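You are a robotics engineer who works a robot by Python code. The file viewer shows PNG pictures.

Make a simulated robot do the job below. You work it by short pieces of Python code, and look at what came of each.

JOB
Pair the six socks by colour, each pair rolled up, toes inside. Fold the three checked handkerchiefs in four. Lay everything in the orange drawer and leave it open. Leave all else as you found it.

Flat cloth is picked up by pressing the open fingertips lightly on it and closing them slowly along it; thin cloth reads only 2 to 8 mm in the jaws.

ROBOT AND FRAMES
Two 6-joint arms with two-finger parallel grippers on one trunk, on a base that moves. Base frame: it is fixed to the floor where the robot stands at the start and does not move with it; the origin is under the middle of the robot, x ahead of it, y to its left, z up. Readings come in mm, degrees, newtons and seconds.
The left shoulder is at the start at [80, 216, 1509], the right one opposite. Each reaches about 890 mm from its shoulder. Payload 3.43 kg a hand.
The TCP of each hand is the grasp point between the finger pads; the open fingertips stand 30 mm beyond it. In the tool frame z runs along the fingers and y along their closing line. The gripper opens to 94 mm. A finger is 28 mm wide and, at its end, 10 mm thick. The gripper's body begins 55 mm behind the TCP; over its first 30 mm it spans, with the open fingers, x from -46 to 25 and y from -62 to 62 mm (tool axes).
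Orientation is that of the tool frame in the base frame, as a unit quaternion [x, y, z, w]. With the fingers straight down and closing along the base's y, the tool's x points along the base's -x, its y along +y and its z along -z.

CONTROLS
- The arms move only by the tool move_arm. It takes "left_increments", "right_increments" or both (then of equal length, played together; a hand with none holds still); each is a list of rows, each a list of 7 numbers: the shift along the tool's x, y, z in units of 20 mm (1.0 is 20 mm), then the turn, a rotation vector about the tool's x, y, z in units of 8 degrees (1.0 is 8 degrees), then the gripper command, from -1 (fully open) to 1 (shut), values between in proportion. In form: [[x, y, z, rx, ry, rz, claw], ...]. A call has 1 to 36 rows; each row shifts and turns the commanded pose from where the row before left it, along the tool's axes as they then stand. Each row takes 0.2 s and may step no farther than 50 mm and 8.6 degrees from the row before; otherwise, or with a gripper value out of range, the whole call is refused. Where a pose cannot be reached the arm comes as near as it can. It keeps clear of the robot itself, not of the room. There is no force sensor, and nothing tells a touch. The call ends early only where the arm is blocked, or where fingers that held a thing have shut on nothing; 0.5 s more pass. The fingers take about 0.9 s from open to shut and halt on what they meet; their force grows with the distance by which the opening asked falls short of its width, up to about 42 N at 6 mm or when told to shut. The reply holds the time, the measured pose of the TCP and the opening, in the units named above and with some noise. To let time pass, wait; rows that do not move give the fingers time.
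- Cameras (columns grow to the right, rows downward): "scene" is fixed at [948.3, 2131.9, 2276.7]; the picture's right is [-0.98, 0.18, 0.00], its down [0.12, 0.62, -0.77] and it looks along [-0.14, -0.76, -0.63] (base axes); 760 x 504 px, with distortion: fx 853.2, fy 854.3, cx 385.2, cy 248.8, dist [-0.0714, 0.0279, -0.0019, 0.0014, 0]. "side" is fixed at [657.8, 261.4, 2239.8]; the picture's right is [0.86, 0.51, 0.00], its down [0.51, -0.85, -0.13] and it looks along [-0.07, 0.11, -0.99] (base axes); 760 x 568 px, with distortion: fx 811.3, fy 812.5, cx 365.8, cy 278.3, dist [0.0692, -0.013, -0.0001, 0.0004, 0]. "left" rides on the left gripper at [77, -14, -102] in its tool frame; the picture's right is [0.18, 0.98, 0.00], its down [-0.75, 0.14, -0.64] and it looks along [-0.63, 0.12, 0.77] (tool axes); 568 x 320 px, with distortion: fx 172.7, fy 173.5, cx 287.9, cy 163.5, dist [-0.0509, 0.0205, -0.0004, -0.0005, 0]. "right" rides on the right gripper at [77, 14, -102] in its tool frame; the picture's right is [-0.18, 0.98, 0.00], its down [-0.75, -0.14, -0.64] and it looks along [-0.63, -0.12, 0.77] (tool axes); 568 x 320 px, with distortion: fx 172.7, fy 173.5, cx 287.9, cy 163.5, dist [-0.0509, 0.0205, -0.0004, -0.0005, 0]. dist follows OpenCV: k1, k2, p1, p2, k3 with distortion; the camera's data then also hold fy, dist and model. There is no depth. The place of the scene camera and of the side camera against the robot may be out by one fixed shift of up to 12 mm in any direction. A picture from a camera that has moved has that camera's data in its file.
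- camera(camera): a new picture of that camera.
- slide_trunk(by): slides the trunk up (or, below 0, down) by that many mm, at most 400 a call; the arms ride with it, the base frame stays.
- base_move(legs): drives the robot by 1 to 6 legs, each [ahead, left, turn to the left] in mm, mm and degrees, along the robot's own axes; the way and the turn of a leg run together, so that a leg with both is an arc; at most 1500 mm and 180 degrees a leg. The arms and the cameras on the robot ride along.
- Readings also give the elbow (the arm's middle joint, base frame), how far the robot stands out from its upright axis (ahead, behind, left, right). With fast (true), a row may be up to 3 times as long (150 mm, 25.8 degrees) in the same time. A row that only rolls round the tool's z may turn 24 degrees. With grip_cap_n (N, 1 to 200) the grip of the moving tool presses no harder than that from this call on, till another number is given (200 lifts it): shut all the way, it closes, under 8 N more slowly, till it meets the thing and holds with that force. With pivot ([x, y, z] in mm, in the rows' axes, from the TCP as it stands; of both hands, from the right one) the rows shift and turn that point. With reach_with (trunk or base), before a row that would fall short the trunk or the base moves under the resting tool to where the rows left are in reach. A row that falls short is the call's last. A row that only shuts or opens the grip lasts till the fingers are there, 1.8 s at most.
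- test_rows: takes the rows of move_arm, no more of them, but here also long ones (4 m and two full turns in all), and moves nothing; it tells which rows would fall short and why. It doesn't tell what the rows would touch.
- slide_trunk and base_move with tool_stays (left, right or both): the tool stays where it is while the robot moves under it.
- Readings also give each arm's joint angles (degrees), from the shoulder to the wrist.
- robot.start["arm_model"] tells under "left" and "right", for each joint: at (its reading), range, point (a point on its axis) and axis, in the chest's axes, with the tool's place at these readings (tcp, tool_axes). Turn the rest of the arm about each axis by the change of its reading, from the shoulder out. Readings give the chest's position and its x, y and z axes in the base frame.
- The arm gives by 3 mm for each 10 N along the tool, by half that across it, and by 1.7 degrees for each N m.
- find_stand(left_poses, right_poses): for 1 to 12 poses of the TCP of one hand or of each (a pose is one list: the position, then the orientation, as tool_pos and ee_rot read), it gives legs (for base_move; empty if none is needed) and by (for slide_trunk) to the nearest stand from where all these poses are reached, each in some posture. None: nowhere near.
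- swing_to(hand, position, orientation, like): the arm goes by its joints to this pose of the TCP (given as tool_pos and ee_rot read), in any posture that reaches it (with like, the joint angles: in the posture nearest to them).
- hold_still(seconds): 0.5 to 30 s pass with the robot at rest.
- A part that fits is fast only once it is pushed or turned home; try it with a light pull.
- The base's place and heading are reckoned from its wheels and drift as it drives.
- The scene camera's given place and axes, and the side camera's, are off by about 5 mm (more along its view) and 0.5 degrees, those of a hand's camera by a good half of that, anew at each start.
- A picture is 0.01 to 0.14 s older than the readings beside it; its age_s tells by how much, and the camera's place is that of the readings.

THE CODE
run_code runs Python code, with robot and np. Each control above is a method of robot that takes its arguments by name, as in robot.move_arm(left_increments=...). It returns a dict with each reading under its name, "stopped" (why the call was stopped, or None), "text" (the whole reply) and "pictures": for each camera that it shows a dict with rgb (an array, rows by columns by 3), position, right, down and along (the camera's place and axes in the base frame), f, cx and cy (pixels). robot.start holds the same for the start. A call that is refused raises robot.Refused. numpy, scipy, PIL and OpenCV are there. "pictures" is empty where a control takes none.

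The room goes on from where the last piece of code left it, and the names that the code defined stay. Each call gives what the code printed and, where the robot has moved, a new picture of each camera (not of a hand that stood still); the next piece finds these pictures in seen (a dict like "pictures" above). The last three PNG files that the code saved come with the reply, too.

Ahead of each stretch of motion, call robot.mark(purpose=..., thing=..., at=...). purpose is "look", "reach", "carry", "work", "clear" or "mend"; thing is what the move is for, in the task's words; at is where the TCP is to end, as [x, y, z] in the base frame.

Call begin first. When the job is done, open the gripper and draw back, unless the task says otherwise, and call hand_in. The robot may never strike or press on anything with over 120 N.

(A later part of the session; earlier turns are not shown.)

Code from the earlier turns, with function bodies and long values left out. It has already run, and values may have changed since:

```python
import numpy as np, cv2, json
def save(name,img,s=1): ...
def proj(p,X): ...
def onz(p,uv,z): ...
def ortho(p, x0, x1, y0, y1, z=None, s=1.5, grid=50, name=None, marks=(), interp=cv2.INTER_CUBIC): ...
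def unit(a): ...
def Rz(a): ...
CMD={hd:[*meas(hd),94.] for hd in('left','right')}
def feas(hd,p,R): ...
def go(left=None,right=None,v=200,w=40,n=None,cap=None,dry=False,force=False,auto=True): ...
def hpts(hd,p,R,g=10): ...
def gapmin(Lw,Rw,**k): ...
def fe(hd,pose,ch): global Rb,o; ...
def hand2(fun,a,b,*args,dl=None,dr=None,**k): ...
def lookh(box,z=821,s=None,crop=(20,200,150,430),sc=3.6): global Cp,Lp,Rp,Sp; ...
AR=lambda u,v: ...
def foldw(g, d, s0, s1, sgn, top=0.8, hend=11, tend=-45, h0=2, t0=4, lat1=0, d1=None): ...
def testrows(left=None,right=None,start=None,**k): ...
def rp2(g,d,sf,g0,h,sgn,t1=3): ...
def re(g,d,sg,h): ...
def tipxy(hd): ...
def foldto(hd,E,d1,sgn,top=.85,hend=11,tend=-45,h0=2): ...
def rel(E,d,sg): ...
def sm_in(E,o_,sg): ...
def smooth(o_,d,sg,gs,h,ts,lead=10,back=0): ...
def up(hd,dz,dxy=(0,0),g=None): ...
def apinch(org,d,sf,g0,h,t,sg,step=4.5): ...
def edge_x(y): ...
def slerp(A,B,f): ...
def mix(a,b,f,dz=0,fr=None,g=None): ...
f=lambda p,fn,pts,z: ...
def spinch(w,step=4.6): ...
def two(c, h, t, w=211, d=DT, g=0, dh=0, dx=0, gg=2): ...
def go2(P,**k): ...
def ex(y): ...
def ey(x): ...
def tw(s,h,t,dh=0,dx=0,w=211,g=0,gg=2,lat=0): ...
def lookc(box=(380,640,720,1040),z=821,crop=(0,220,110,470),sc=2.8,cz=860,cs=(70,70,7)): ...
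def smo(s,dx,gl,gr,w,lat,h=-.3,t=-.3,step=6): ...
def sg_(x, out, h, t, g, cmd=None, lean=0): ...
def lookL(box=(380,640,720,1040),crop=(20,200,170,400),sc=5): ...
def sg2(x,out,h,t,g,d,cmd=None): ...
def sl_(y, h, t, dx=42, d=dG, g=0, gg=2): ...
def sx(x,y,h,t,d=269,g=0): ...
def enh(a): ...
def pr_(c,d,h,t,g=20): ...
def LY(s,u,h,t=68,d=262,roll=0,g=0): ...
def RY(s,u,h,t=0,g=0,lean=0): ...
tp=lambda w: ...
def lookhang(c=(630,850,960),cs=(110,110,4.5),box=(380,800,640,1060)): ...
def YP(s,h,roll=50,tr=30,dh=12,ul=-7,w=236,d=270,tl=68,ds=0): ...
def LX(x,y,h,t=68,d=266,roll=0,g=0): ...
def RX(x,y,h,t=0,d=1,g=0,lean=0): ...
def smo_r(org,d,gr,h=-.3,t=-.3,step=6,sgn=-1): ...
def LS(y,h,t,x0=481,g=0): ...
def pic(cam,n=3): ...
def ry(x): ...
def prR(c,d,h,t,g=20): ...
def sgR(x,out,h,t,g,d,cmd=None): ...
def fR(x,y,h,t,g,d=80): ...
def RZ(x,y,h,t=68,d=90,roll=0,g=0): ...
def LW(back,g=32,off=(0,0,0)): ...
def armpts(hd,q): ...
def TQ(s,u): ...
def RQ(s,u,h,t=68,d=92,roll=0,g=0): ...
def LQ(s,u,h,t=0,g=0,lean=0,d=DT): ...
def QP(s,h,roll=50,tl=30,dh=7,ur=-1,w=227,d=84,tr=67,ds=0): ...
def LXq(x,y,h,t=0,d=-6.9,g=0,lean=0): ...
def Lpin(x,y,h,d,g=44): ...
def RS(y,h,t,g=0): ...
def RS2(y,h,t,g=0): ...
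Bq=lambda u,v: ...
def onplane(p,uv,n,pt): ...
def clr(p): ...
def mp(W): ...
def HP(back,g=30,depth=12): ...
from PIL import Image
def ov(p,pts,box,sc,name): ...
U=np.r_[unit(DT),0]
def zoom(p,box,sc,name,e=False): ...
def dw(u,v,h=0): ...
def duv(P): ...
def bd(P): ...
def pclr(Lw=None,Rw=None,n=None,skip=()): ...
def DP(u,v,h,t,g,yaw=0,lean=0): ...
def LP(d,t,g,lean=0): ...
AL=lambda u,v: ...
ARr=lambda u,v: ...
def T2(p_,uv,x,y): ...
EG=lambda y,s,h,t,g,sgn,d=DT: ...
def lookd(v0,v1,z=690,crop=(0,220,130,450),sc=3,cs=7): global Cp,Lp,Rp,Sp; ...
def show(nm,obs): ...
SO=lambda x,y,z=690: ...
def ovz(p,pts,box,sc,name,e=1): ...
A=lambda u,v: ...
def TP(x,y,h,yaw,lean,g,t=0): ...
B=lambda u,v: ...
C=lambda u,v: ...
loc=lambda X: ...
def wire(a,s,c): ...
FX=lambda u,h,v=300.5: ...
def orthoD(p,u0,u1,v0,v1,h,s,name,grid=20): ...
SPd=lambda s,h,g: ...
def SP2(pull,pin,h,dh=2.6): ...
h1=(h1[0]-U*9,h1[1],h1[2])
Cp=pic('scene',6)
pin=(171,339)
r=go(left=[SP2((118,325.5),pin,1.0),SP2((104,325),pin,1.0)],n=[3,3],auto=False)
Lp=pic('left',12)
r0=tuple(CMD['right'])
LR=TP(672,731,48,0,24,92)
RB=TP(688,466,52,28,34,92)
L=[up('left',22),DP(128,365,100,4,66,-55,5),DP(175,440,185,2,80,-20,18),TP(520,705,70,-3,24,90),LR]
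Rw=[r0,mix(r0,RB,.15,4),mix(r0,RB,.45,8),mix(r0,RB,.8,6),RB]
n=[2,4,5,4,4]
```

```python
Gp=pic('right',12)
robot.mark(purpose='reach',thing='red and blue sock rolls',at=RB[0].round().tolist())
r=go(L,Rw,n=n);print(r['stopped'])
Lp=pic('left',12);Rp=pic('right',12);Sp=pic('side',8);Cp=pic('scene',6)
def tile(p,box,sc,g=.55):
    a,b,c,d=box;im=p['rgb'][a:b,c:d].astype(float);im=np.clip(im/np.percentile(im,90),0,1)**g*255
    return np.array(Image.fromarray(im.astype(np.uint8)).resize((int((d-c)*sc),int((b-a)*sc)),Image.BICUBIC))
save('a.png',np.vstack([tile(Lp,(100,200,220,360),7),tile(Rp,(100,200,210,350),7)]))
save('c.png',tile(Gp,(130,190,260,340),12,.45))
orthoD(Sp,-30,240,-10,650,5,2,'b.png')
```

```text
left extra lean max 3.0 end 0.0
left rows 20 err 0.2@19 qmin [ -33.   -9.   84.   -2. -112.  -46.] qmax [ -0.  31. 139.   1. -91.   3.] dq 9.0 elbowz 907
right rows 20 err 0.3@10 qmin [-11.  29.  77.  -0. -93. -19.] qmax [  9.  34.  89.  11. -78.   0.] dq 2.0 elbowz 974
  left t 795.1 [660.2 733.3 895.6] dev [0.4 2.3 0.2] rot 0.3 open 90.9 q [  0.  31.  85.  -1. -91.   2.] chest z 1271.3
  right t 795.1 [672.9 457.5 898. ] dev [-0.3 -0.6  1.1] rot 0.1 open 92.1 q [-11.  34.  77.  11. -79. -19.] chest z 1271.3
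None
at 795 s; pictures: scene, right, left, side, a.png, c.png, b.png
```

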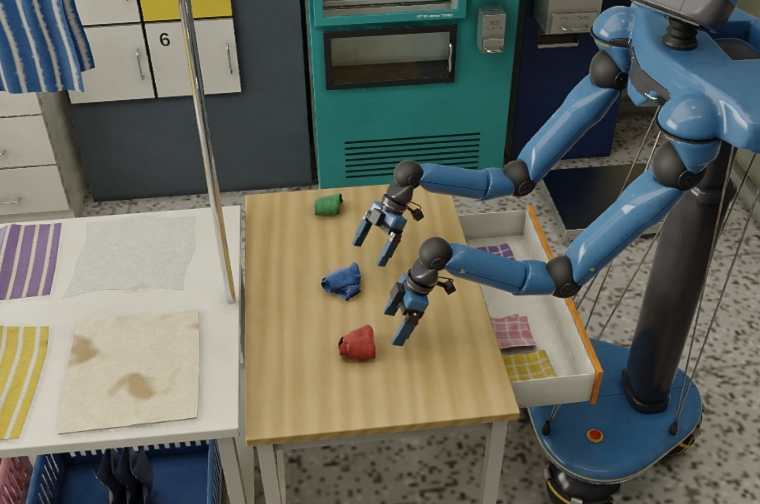

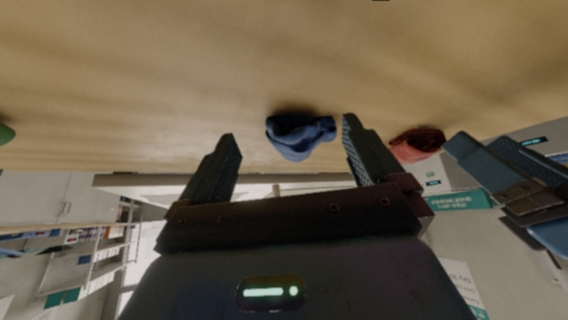

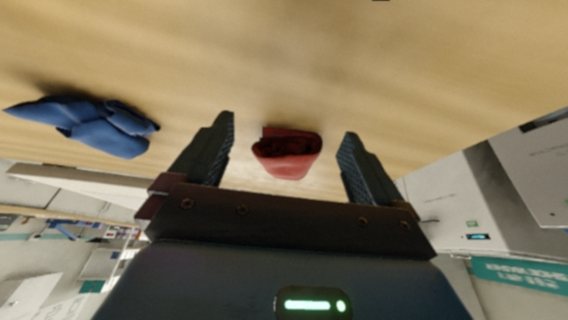

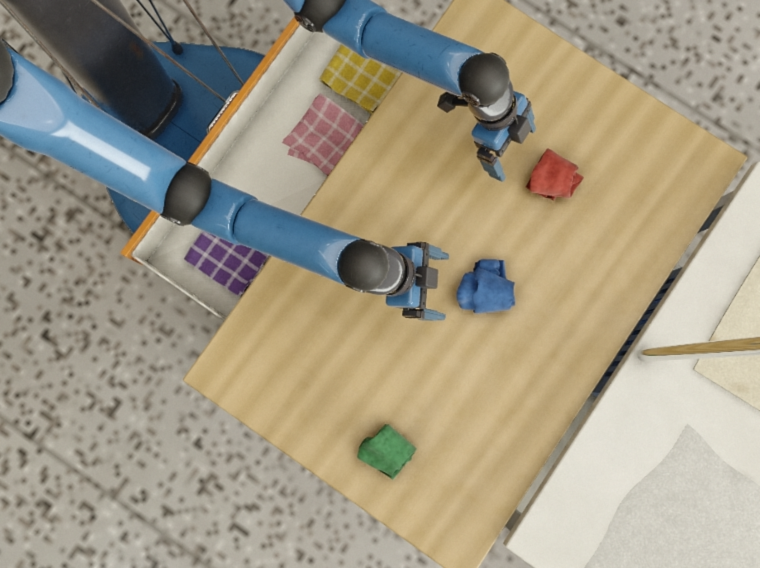

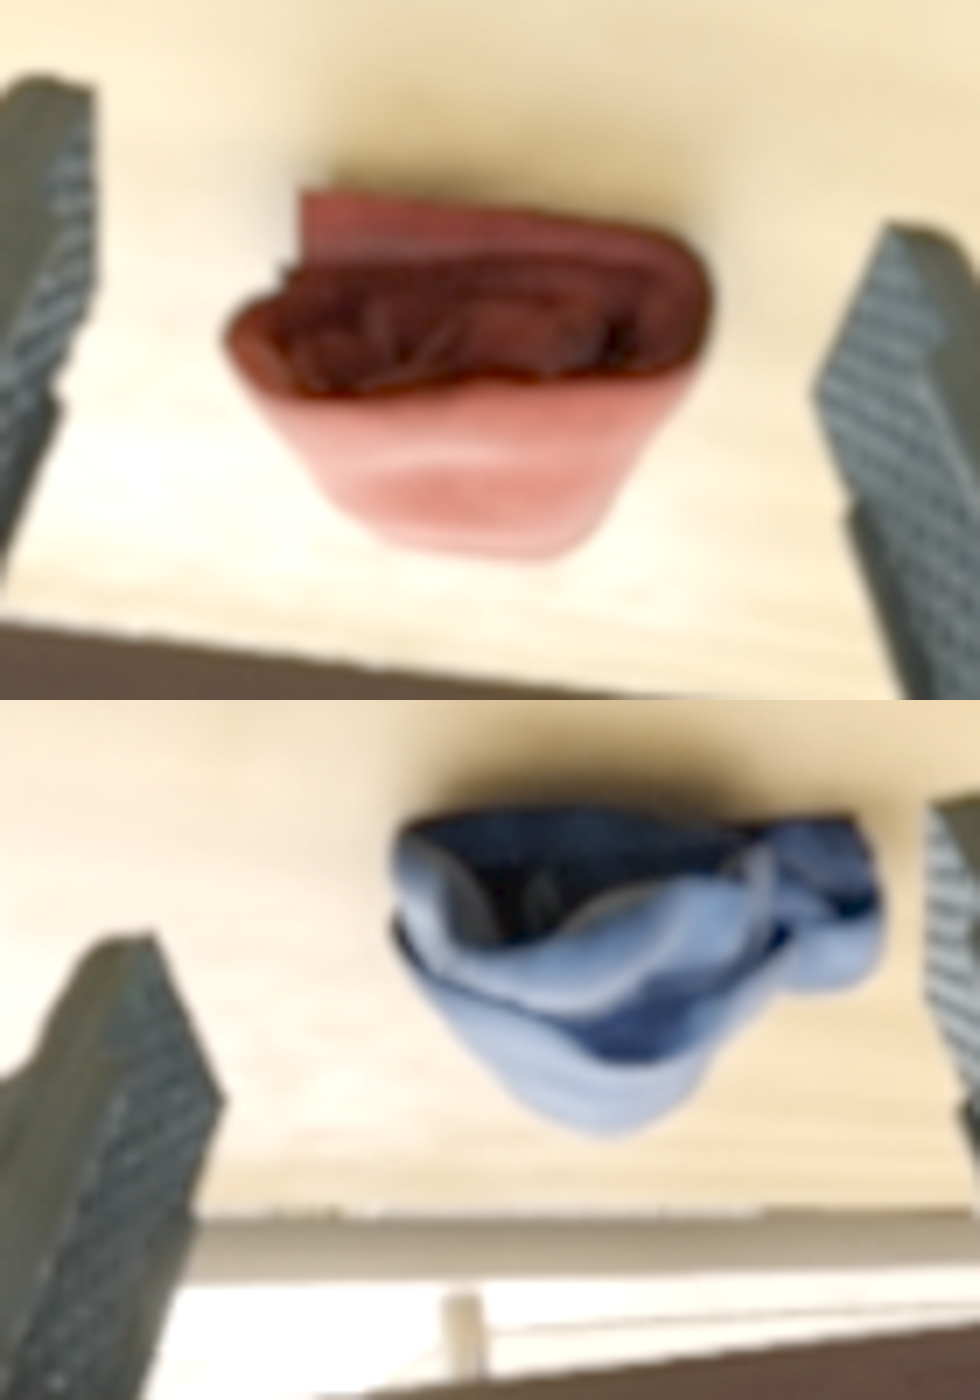

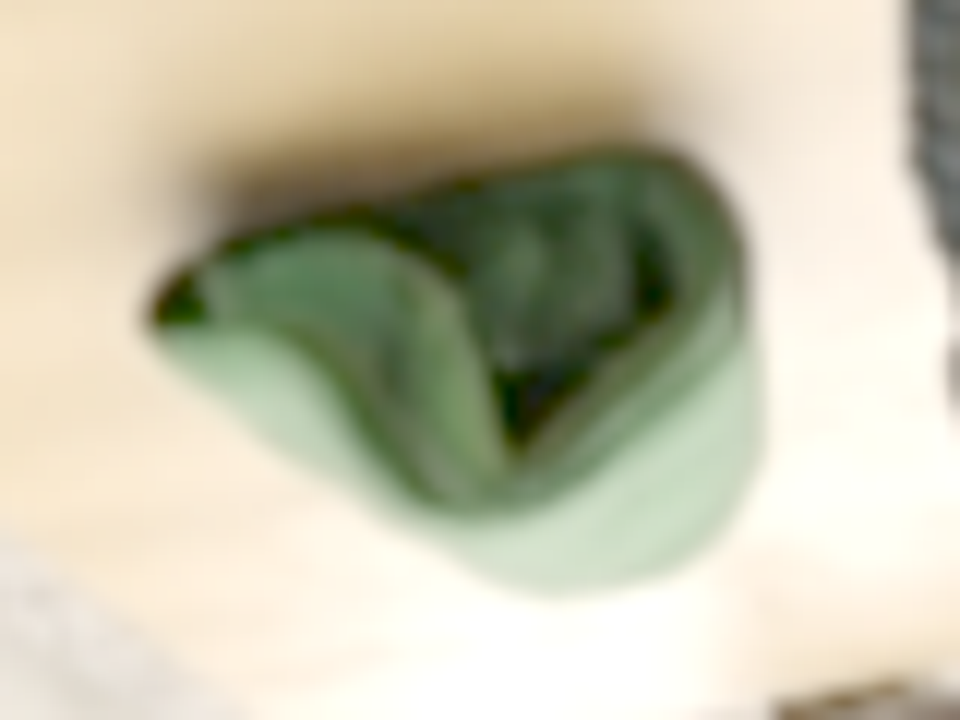

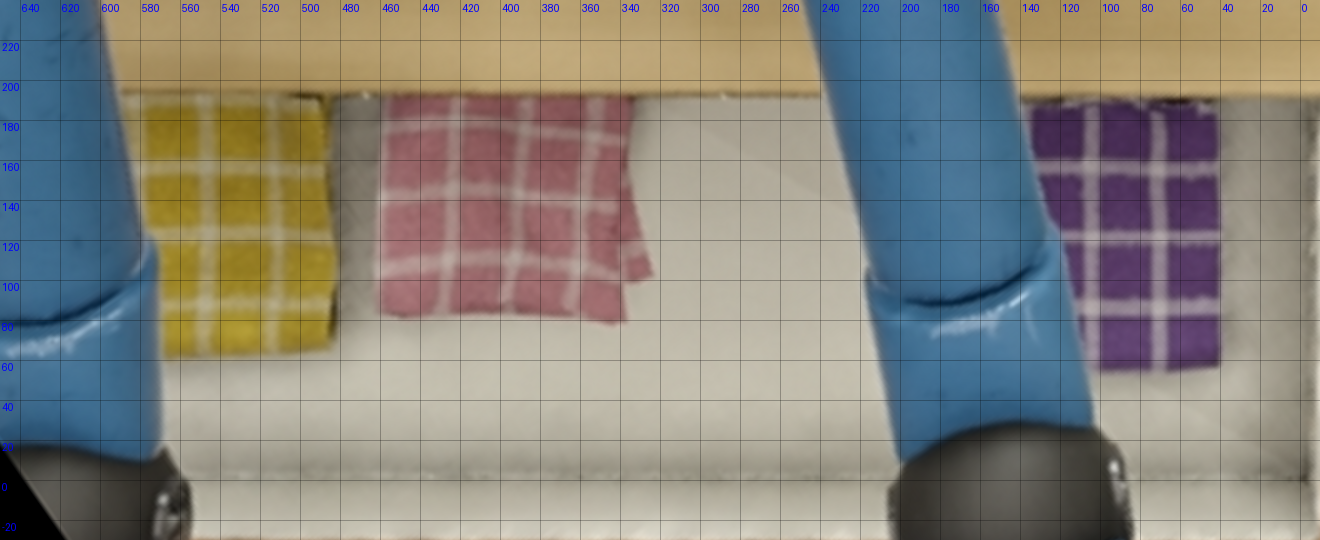

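```python
save('a.png',np.vstack([tile(Lp,(80,170,0,175),6,.6)[:,:1050],tile(Rp,(100,170,250,350),10.5,.5)]))
u,v=proj(Cp,np.array([762,505,840.])).astype(int);Cp=pic('scene',14);save('c.png',tile(Cp,(v-28,v+28,u-32,u+32),16,.7))
Sp=pic('side',12);ortho(Sp,690,840,435,585,z=835,s=6,grid=10,name='b.png')
print('blue near-left bottom',onz(Rp,(210+855/7,100+(815-700)/7),821).round(), 'red cuff corner',onz(Lp,(220+303/7,100+190/7),821).round(),onz(Lp,(220+660/7,100+232/7),822).round())
```

```text
blue near-left bottom [724. 546. 821.] red cuff corner [730. 707. 821.] [724. 772. 822.]
at 795 s; pictures: a.png, c.png, b.png
```

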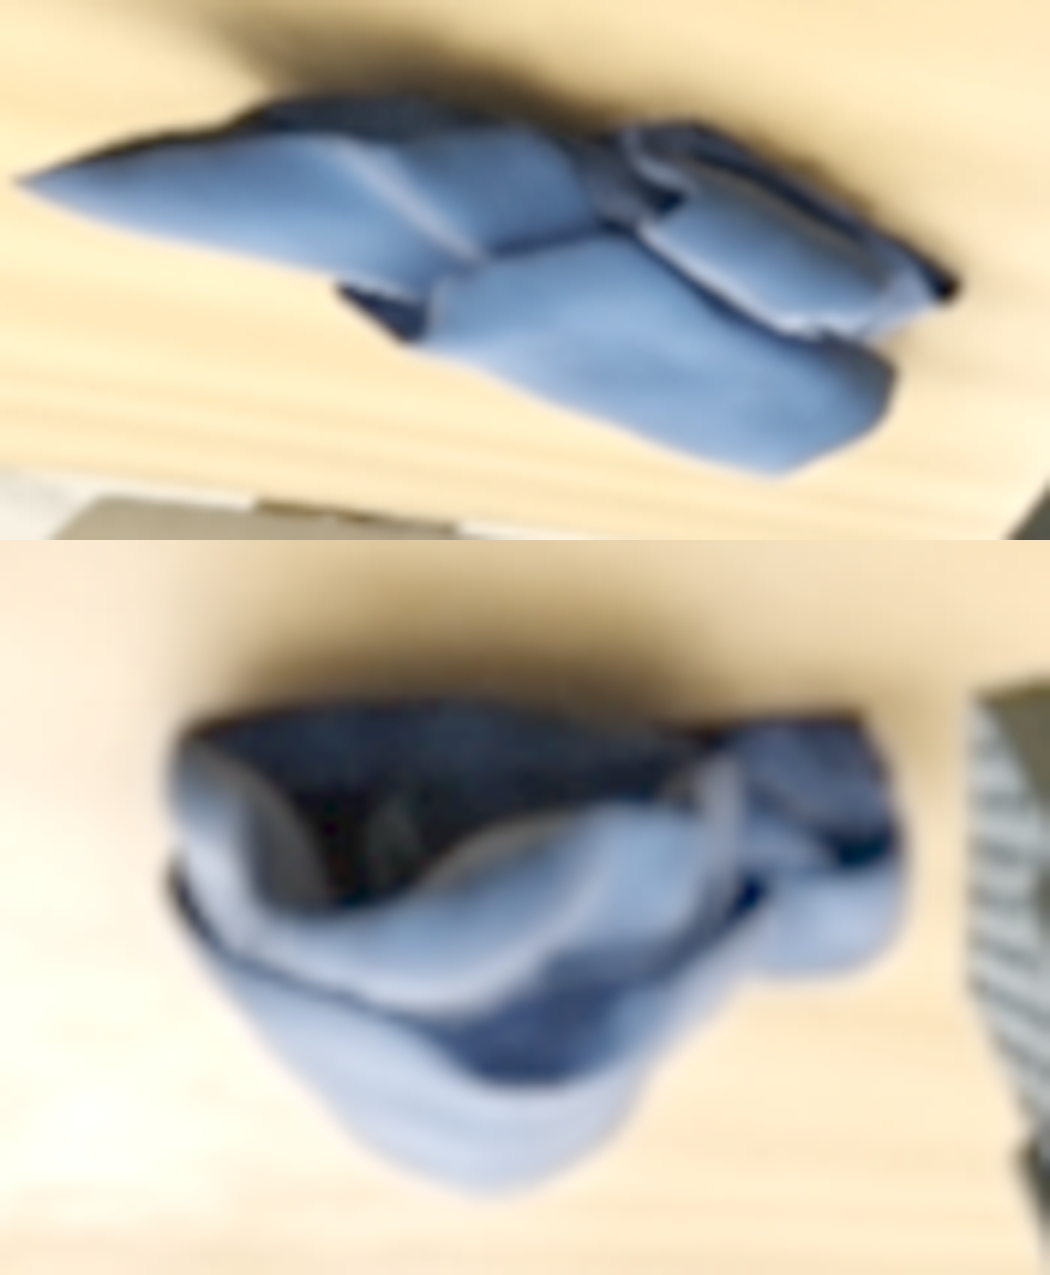

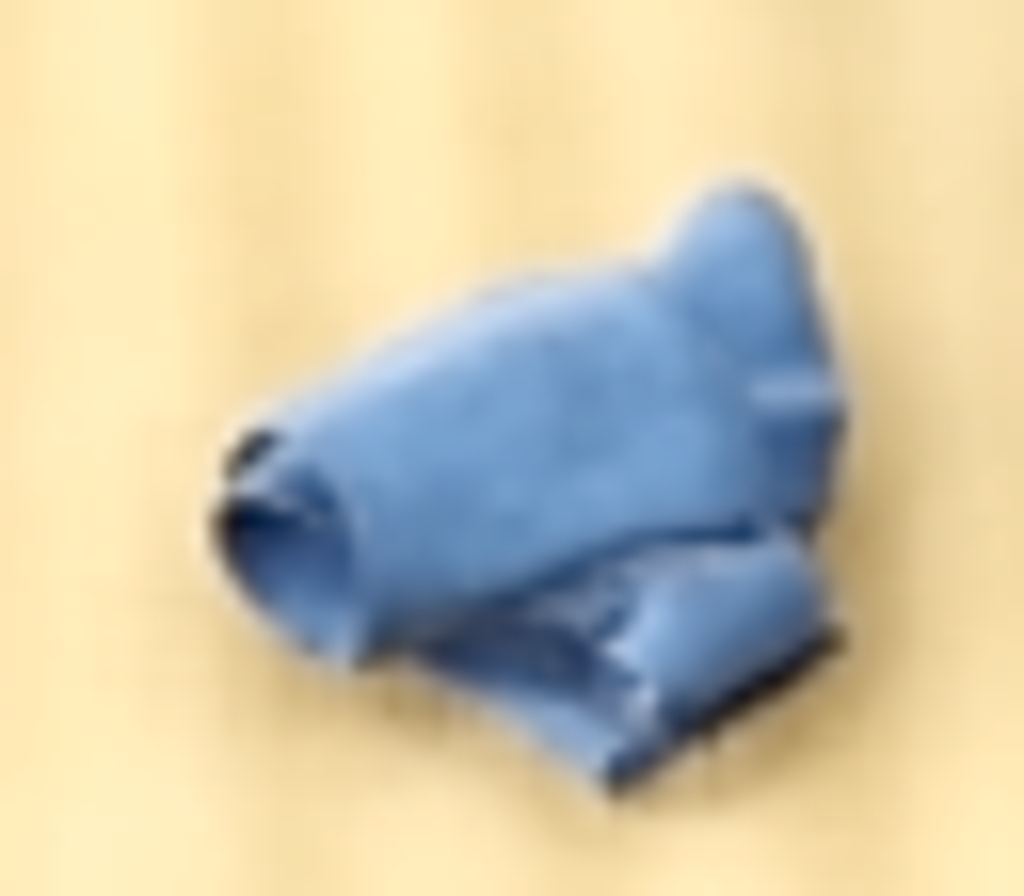

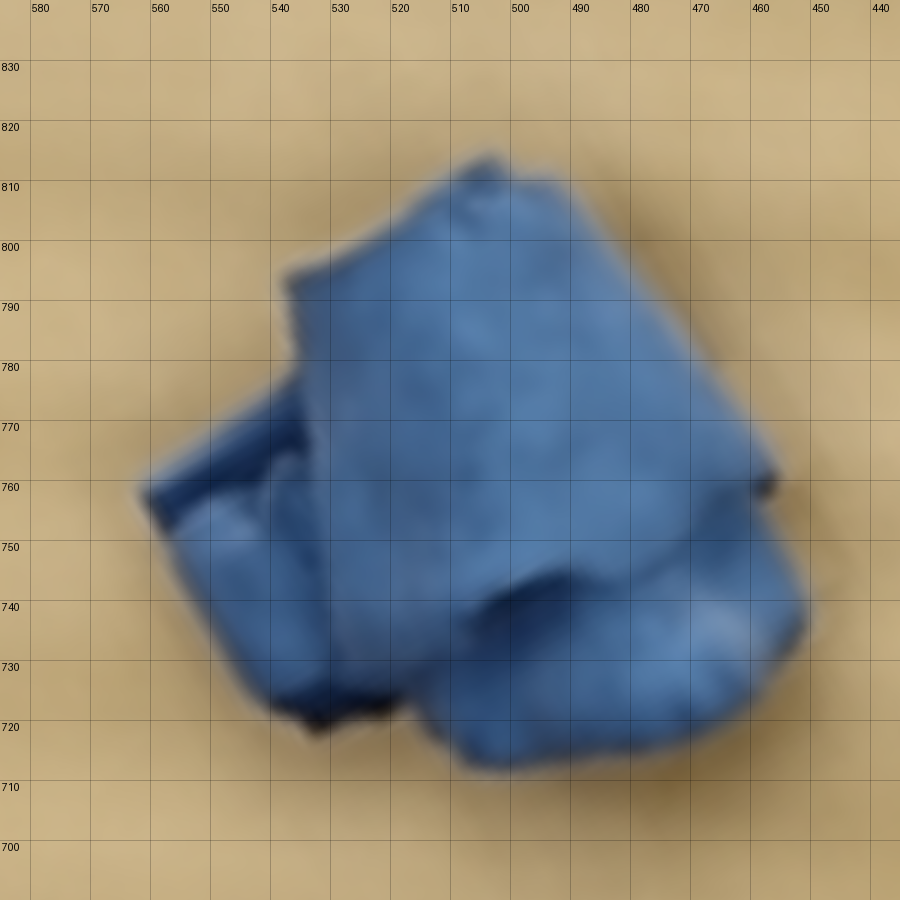

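```python
aB=unit(31);bB=unit(121)
a32,b32=unit(32),unit(122)
cB=926*a32+33*b32+[-1,1];print(cB)
def BP(ds,h,g,lean=36,db=0):xy=cB+aB*ds+bB*db;return TP(xy[0],xy[1],h,31,lean,g)
def RP(dx,h,g,lean=17):return TP(767+dx,735+dx*.07,h,5,lean,g)
for l in(32,34,36,38):print(l,feas('right',*BP(0,9,94,l)[:2]))
for l in(13,15,17,19):print(l,feas('left',*RP(0,6,94,l)[:2]))
L=[RP(-38,44,94,20),RP(-14,26,94,18)];Rw=[BP(-52,34,94),BP(-30,20,94)]
testrows(L+[RP(0,6,94)],Rw+[BP(0,9.5,94)],n=[3,2,3]);print(gapmin(L+[RP(0,6,94)],Rw+[BP(0,9.5,94)],n=[3,2,3]))
for hd,w in[('left',RP(0,6,94)),('right',BP(0,9.5,94))]:print(hpts(hd,*w)[:,2].min()-820)
```

```text
[766.8 519.7]
32 ([-14, 60, 20, 13, -50, -25], np.float64(0.0), 1121)
34 ([-14, 56, 28, 14, -52, -25], np.float64(0.1), 1097)
36 ([-14, 53, 32, 15, -52, -25], np.float64(0.0), 1083)
38 ([-14, 51, 36, 16, -51, -26], np.float64(0.0), 1071)
13 ([0, 60, 24, -2, -72, 8], np.float64(11.1), 1124)
15 ([0, 62, 20, -2, -67, 8], np.float64(2.8), 1134)
17 ([0, 59, 25, -2, -67, 8], np.float64(0.1), 1119)
19 ([0, 55, 32, -3, -69, 8], np.float64(0.0), 1097)
8 every row is in reach
[145. 133. 124. 120. 115. 108. 102.  99.]
1.9067961338816986
1.2710064679054085
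at 795 s; pictures: scene, side
```

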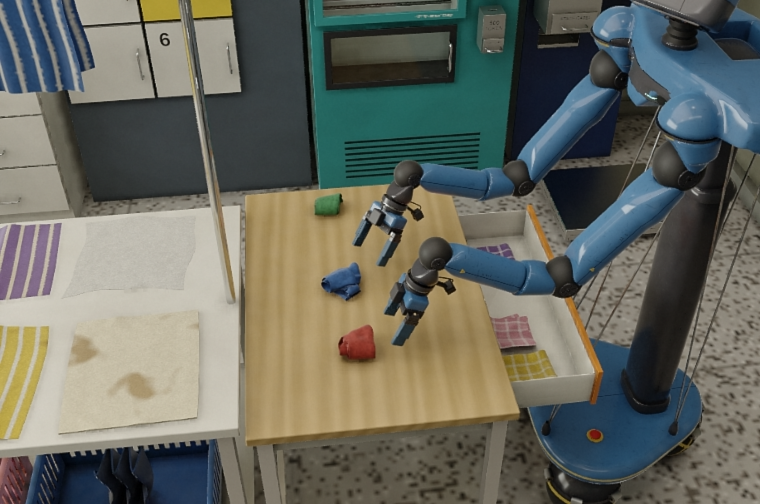

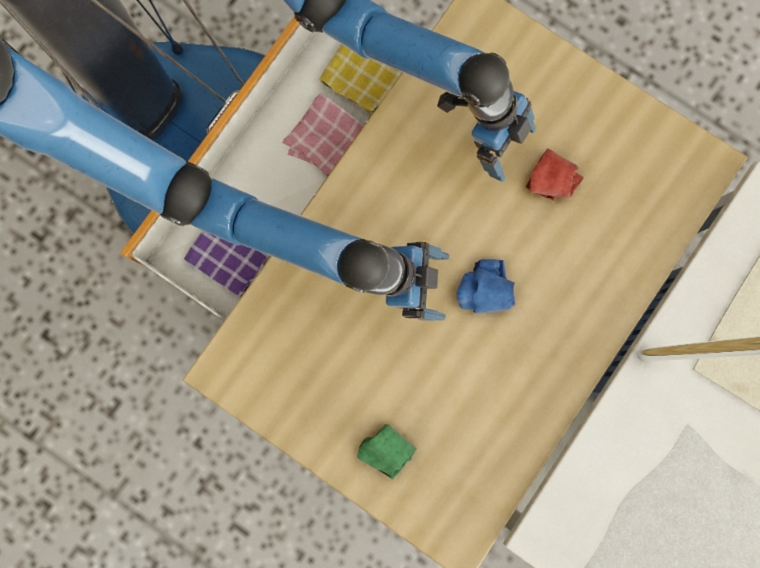

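```python
BP=lambda ds,h,g,lean=35,db=0:TP(*(cB+aB*ds+bB*db),h,31,lean,g)
L=[RP(-38,46,94,20),RP(-16,30,94,18)];Rw=[BP(-56,36,94),BP(-40,22,94)]
r=go(L,Rw,n=[3,2],auto=False)
Lp=pic('left',10);Rp=pic('right',10);Sp=pic('side',6)
save('a.png',np.vstack([tile(Lp,(70,190,200,380),5.5),tile(Rp,(70,190,200,380),5.5)]))
ortho(Sp,660,840,420,820,z=830,s=3.2,grid=20,name='b.png')
```

```text
left rows 5 err 0.0@3 qmin [ -0.  34.  47.  -3. -91.   4.] qmax [ -0.  51.  80.  -2. -79.   8.] dq 9.0 elbowz 991
right rows 5 err 0.2@4 qmin [-13.  35.  56.  12. -77. -23.] qmax [-11.  42.  75.  13. -65. -20.] dq 5.0 elbowz 994
  left t 796.7 [741.6 735.  879. ] dev [-0.2  1.9  0.5] rot 0.3 open 93.9 q [  0.  51.  47.  -2. -80.   8.] chest z 1271.3
  right t 796.7 [716.8 488.8 867.1] dev [-1.  -1.4  0.5] rot 0.2 open 92.1 q [-13.  42.  57.  13. -66. -23.] chest z 1271.3
at 797 s; pictures: scene, right, left, side, a.png, b.png
```

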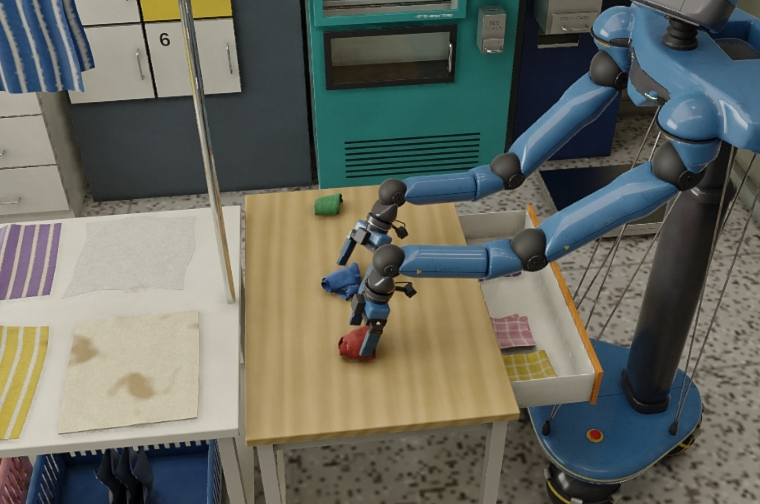

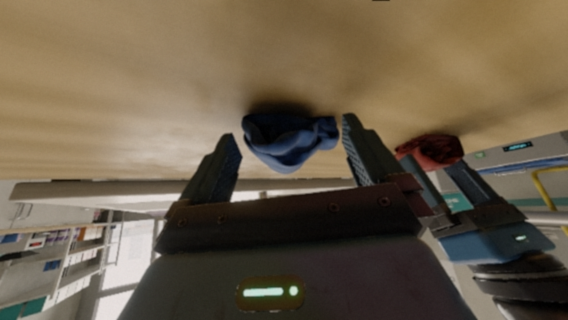

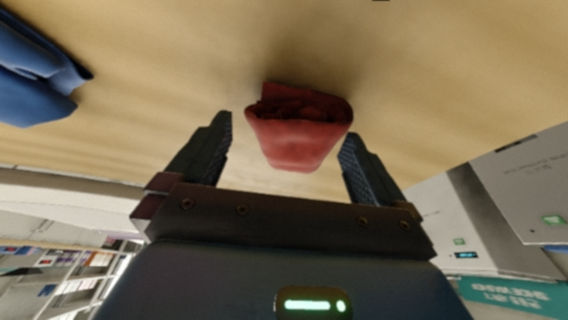

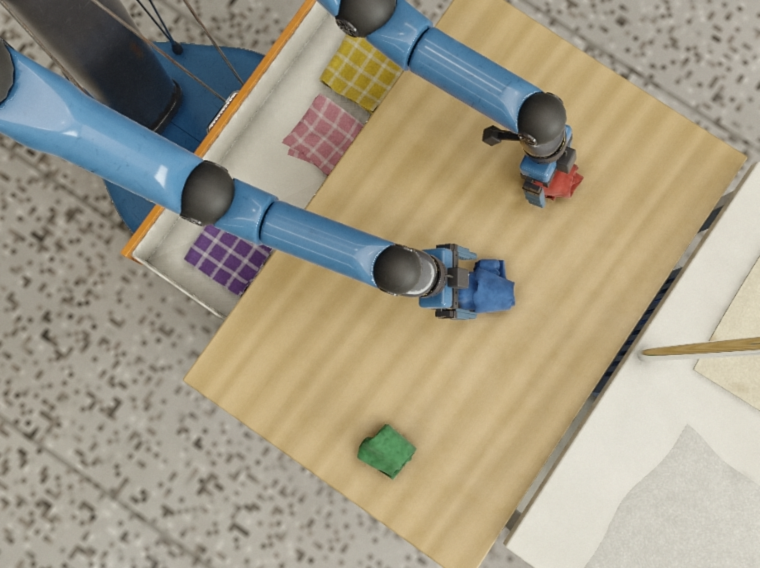

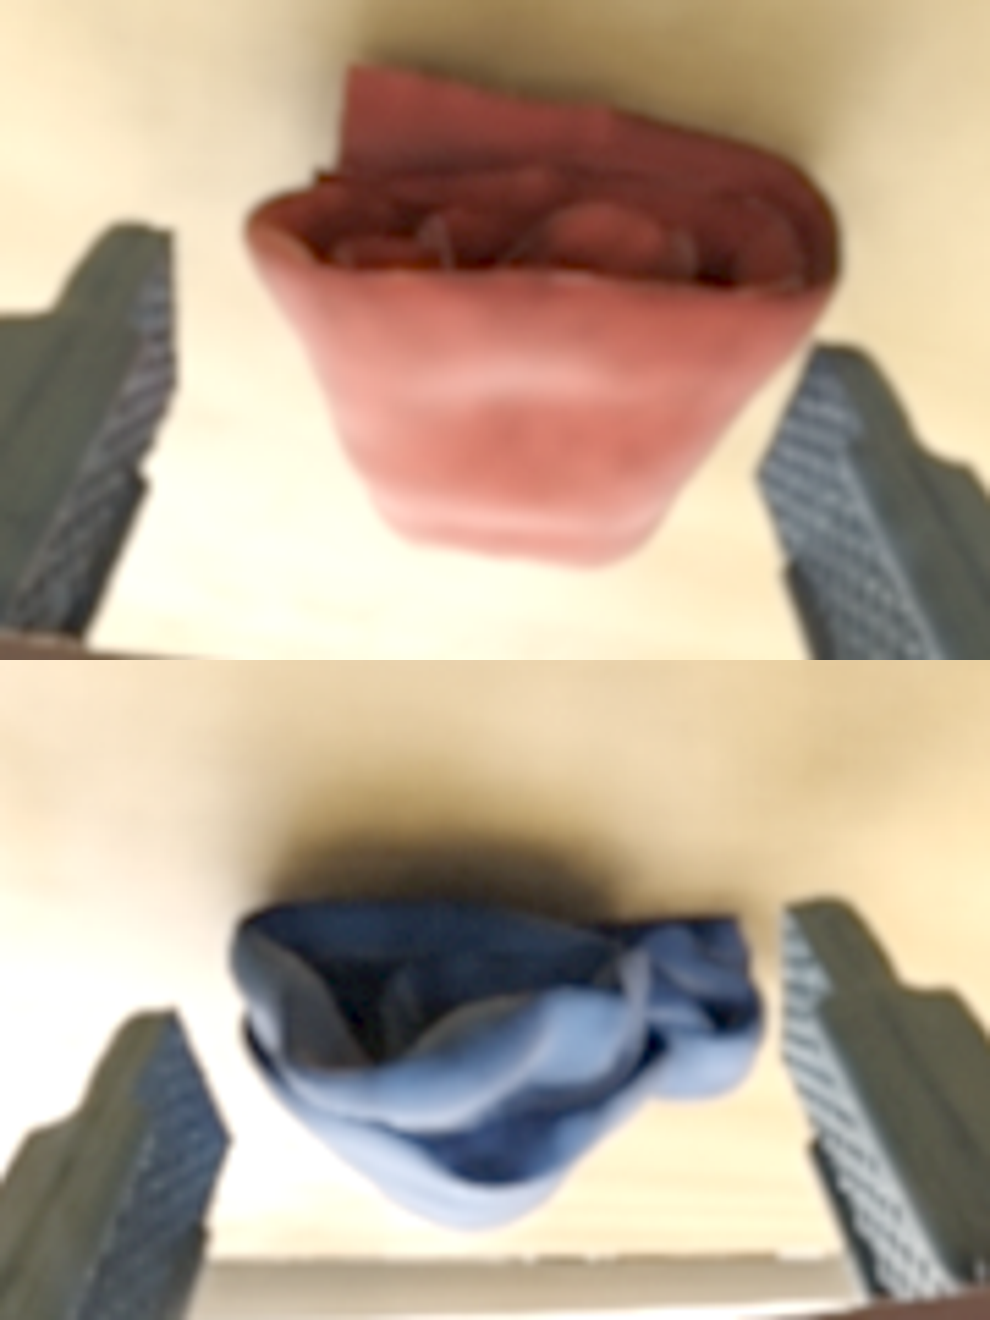

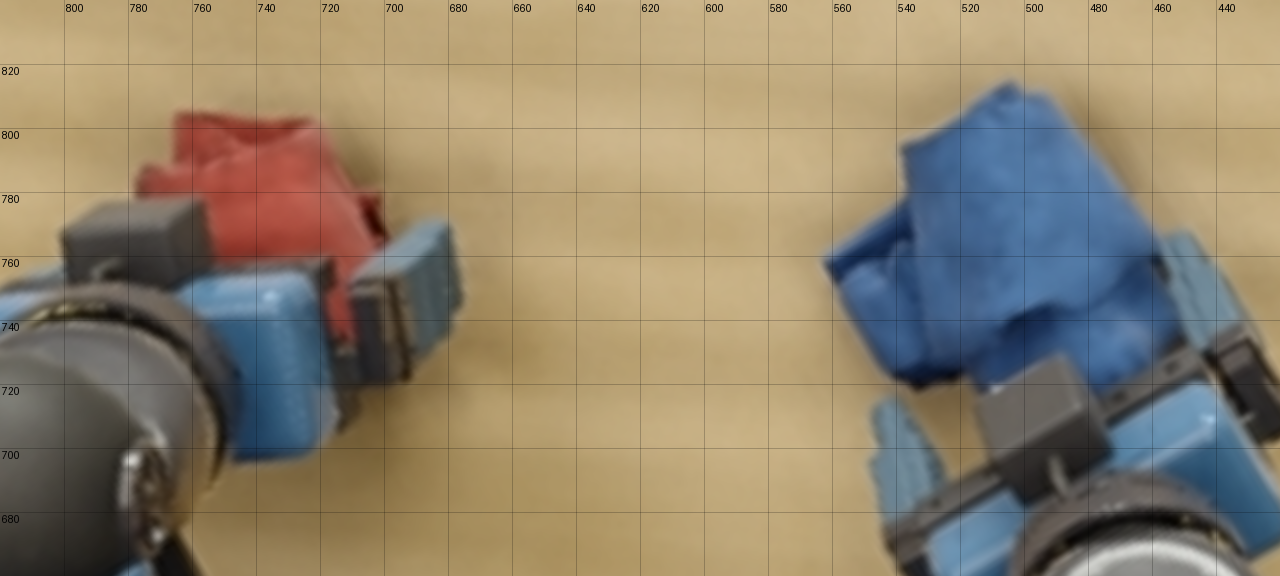

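```python
L=[RP(-5,16,94,17),RP(0,5.5,94,17)];Rw=[BP(-18,11,94,35,1),BP(0,9,94,35,1)]
r=go(L,Rw,n=[2,2],auto=False)
Lp=pic('left',6);Rp=pic('right',6)
t1=np.vstack([tile(Lp,(60,190,200,380),3.5),tile(Rp,(60,190,200,380),3.5)])
r=go([up('left',0,g=0)],[up('right',0,g=0)],n=[1],auto=False,cap=2.5);print(r['stopped'])
Lp=pic('left',10);Rp=pic('right',10);Sp=pic('side',6);Cp=pic('scene',8)
save('a.png',np.hstack([t1,np.vstack([tile(Lp,(60,190,200,380),3.5),tile(Rp,(60,190,200,380),3.5)])]))
ortho(Sp,660,840,420,820,z=840,s=3.2,grid=20,name='b.png');save('c.png',tile(Cp,(230,380,300,420),8,.8))
```

```text
left rows 4 err 0.0@1 qmin [  0.  53.  24.  -2. -77.   8.] qmax [  0.  60.  42.  -2. -67.   8.] dq 8.0 elbowz 1081
right rows 4 err 0.0@2 qmin [-14.  44.  30.  13. -63. -25.] qmax [-13.  54.  51.  14. -52. -23.] dq 8.0 elbowz 1037
  left t 798.0 [758.1 736.1 853.7] dev [-0.2  1.9 -0.5] rot 0.4 open 93.9 q [  0.  58.  27.  -2. -68.   8.] chest z 1271.3
  right t 798.0 [751.3 510.8 854. ] dev [-0.2 -0.9  0.4] rot 0.4 open 92.1 q [-14.  53.  32.  14. -53. -24.] chest z 1271.3
left rows 1 err 0.1@0 qmin [  0.  59.  26.  -2. -68.   8.] qmax [  0.  59.  26.  -2. -68.   8.] dq 0 elbowz 1117
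right rows 1 err 0.0@0 qmin [-14.  54.  31.  14. -52. -25.] qmax [-14.  54.  31.  14. -52. -25.] dq 0 elbowz 1087
  left t 803.5 [758.2 735.6 854.1] dev [-0.1  1.4 -0.1] rot 0.2 open 35.1 q [  0.  59.  25.  -3. -68.   8.] chest z 1271.3
  right t 803.5 [751.6 510.6 854.6] dev [ 0.1 -1.1  1. ] rot 0.2 open 31.2 q [-14.  54.  31.  14. -53. -25.] chest z 1271.3
None
at 804 s; pictures: scene, right, left, side, a.png, b.png, c.png
```

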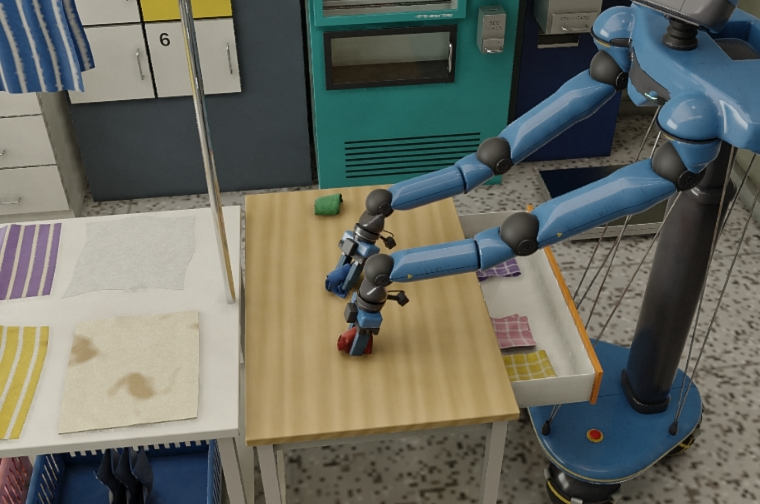

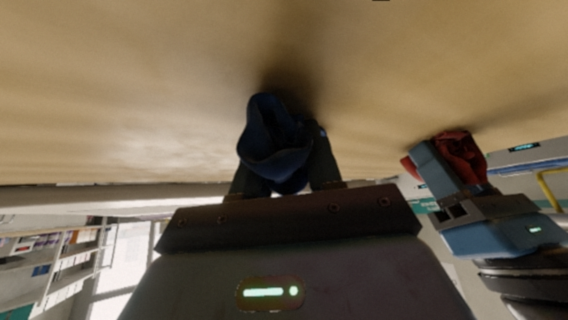

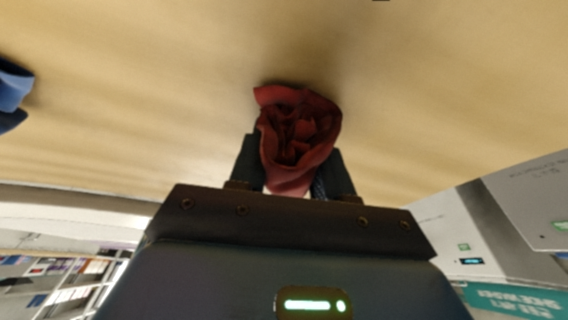

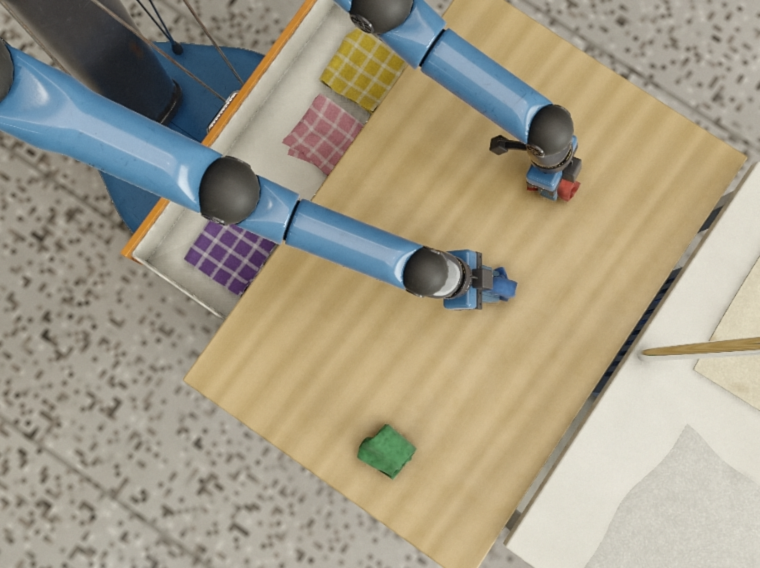

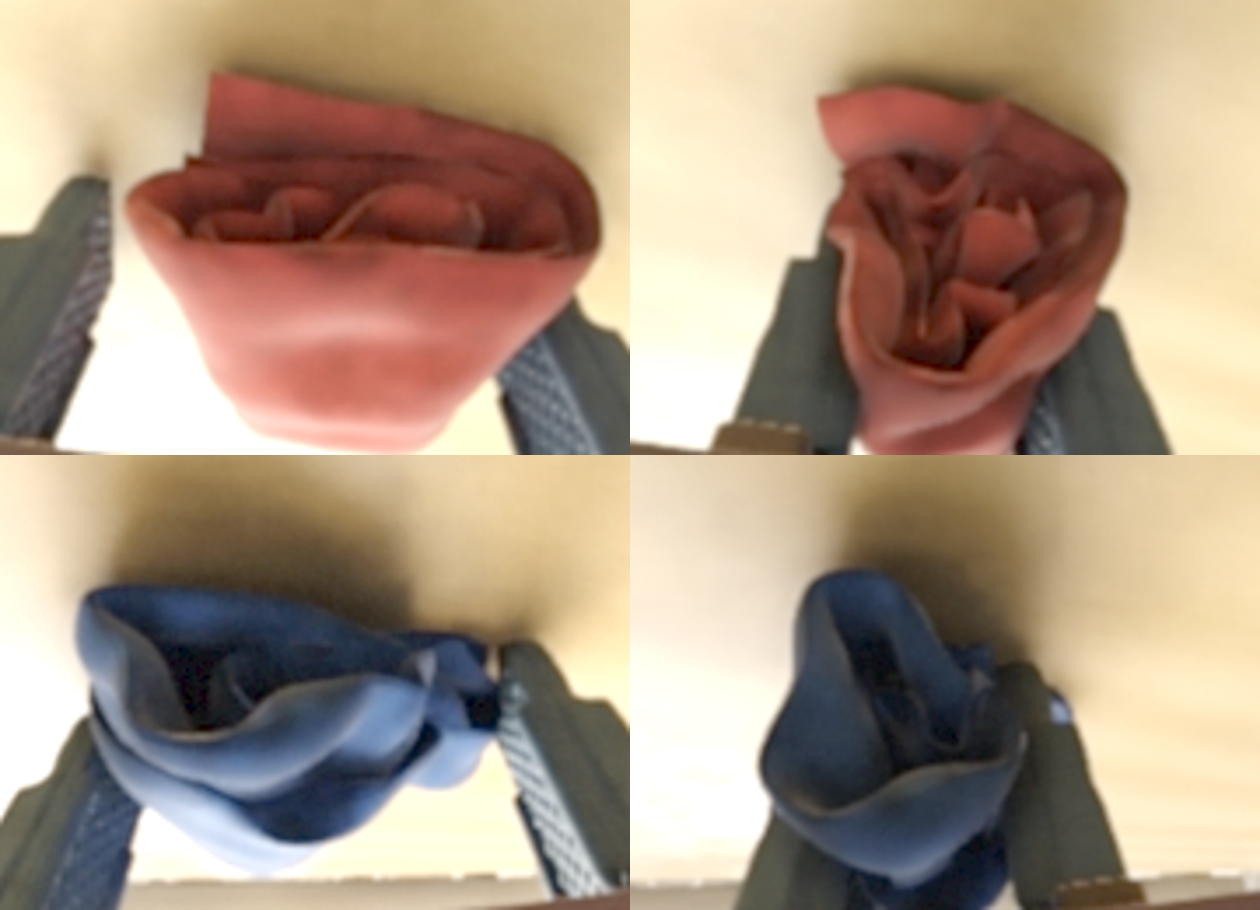

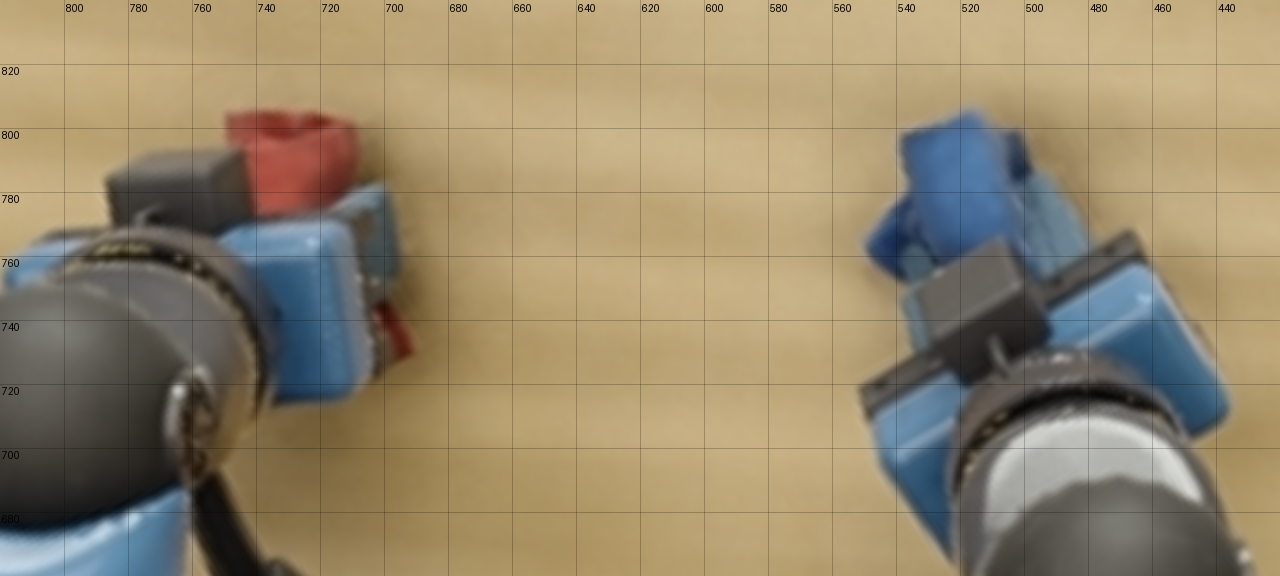

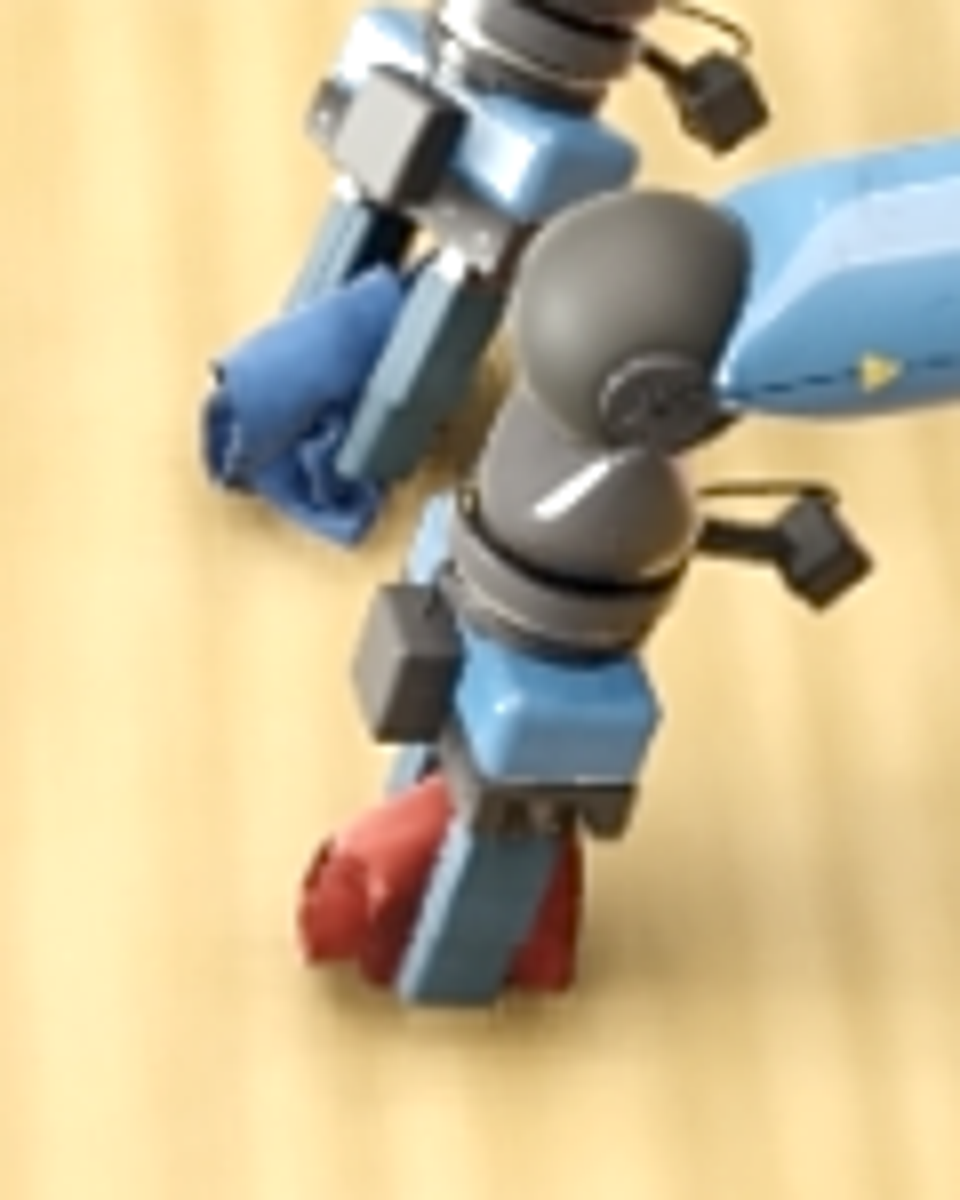

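```python
robot.mark(purpose='carry',thing='blue pair of socks',at=DP(198,255,10,0,0,0,33)[0].round().tolist())
Rw=[BP(-4,30,0),BP(-45,85,0)]
r=go(None,Rw,n=[2,3],auto=False);print(r['stopped'])
Lp=pic('left',10);Rp=pic('right',10);Sp=pic('side',6);Cp=pic('scene',10)
save('a.png',np.vstack([tile(Rp,(40,200,190,380),5.5)]))
u,v=proj(Cp,tp(CMD['right'])).astype(int);save('c.png',tile(Cp,(v-50,v+50,u-50,u+50),10,.8));save('b.png',tile(Lp,(0,320,0,300),3.5,.7))
```

```text
right rows 5 err 0.2@0 qmin [-14.  43.  34.  12. -76. -24.] qmax [-13.  53.  66.  14. -55. -21.] dq 11.0 elbowz 1030
  right t 805.6 [712.5 486.3 929.9] dev [-1.  -1.4  0.3] rot 0.2 open 23.6 q [-12.  42.  67.  12. -76. -21.] chest z 1271.3
None
at 806 s; pictures: scene, right, side, a.png, c.png, b.png
```

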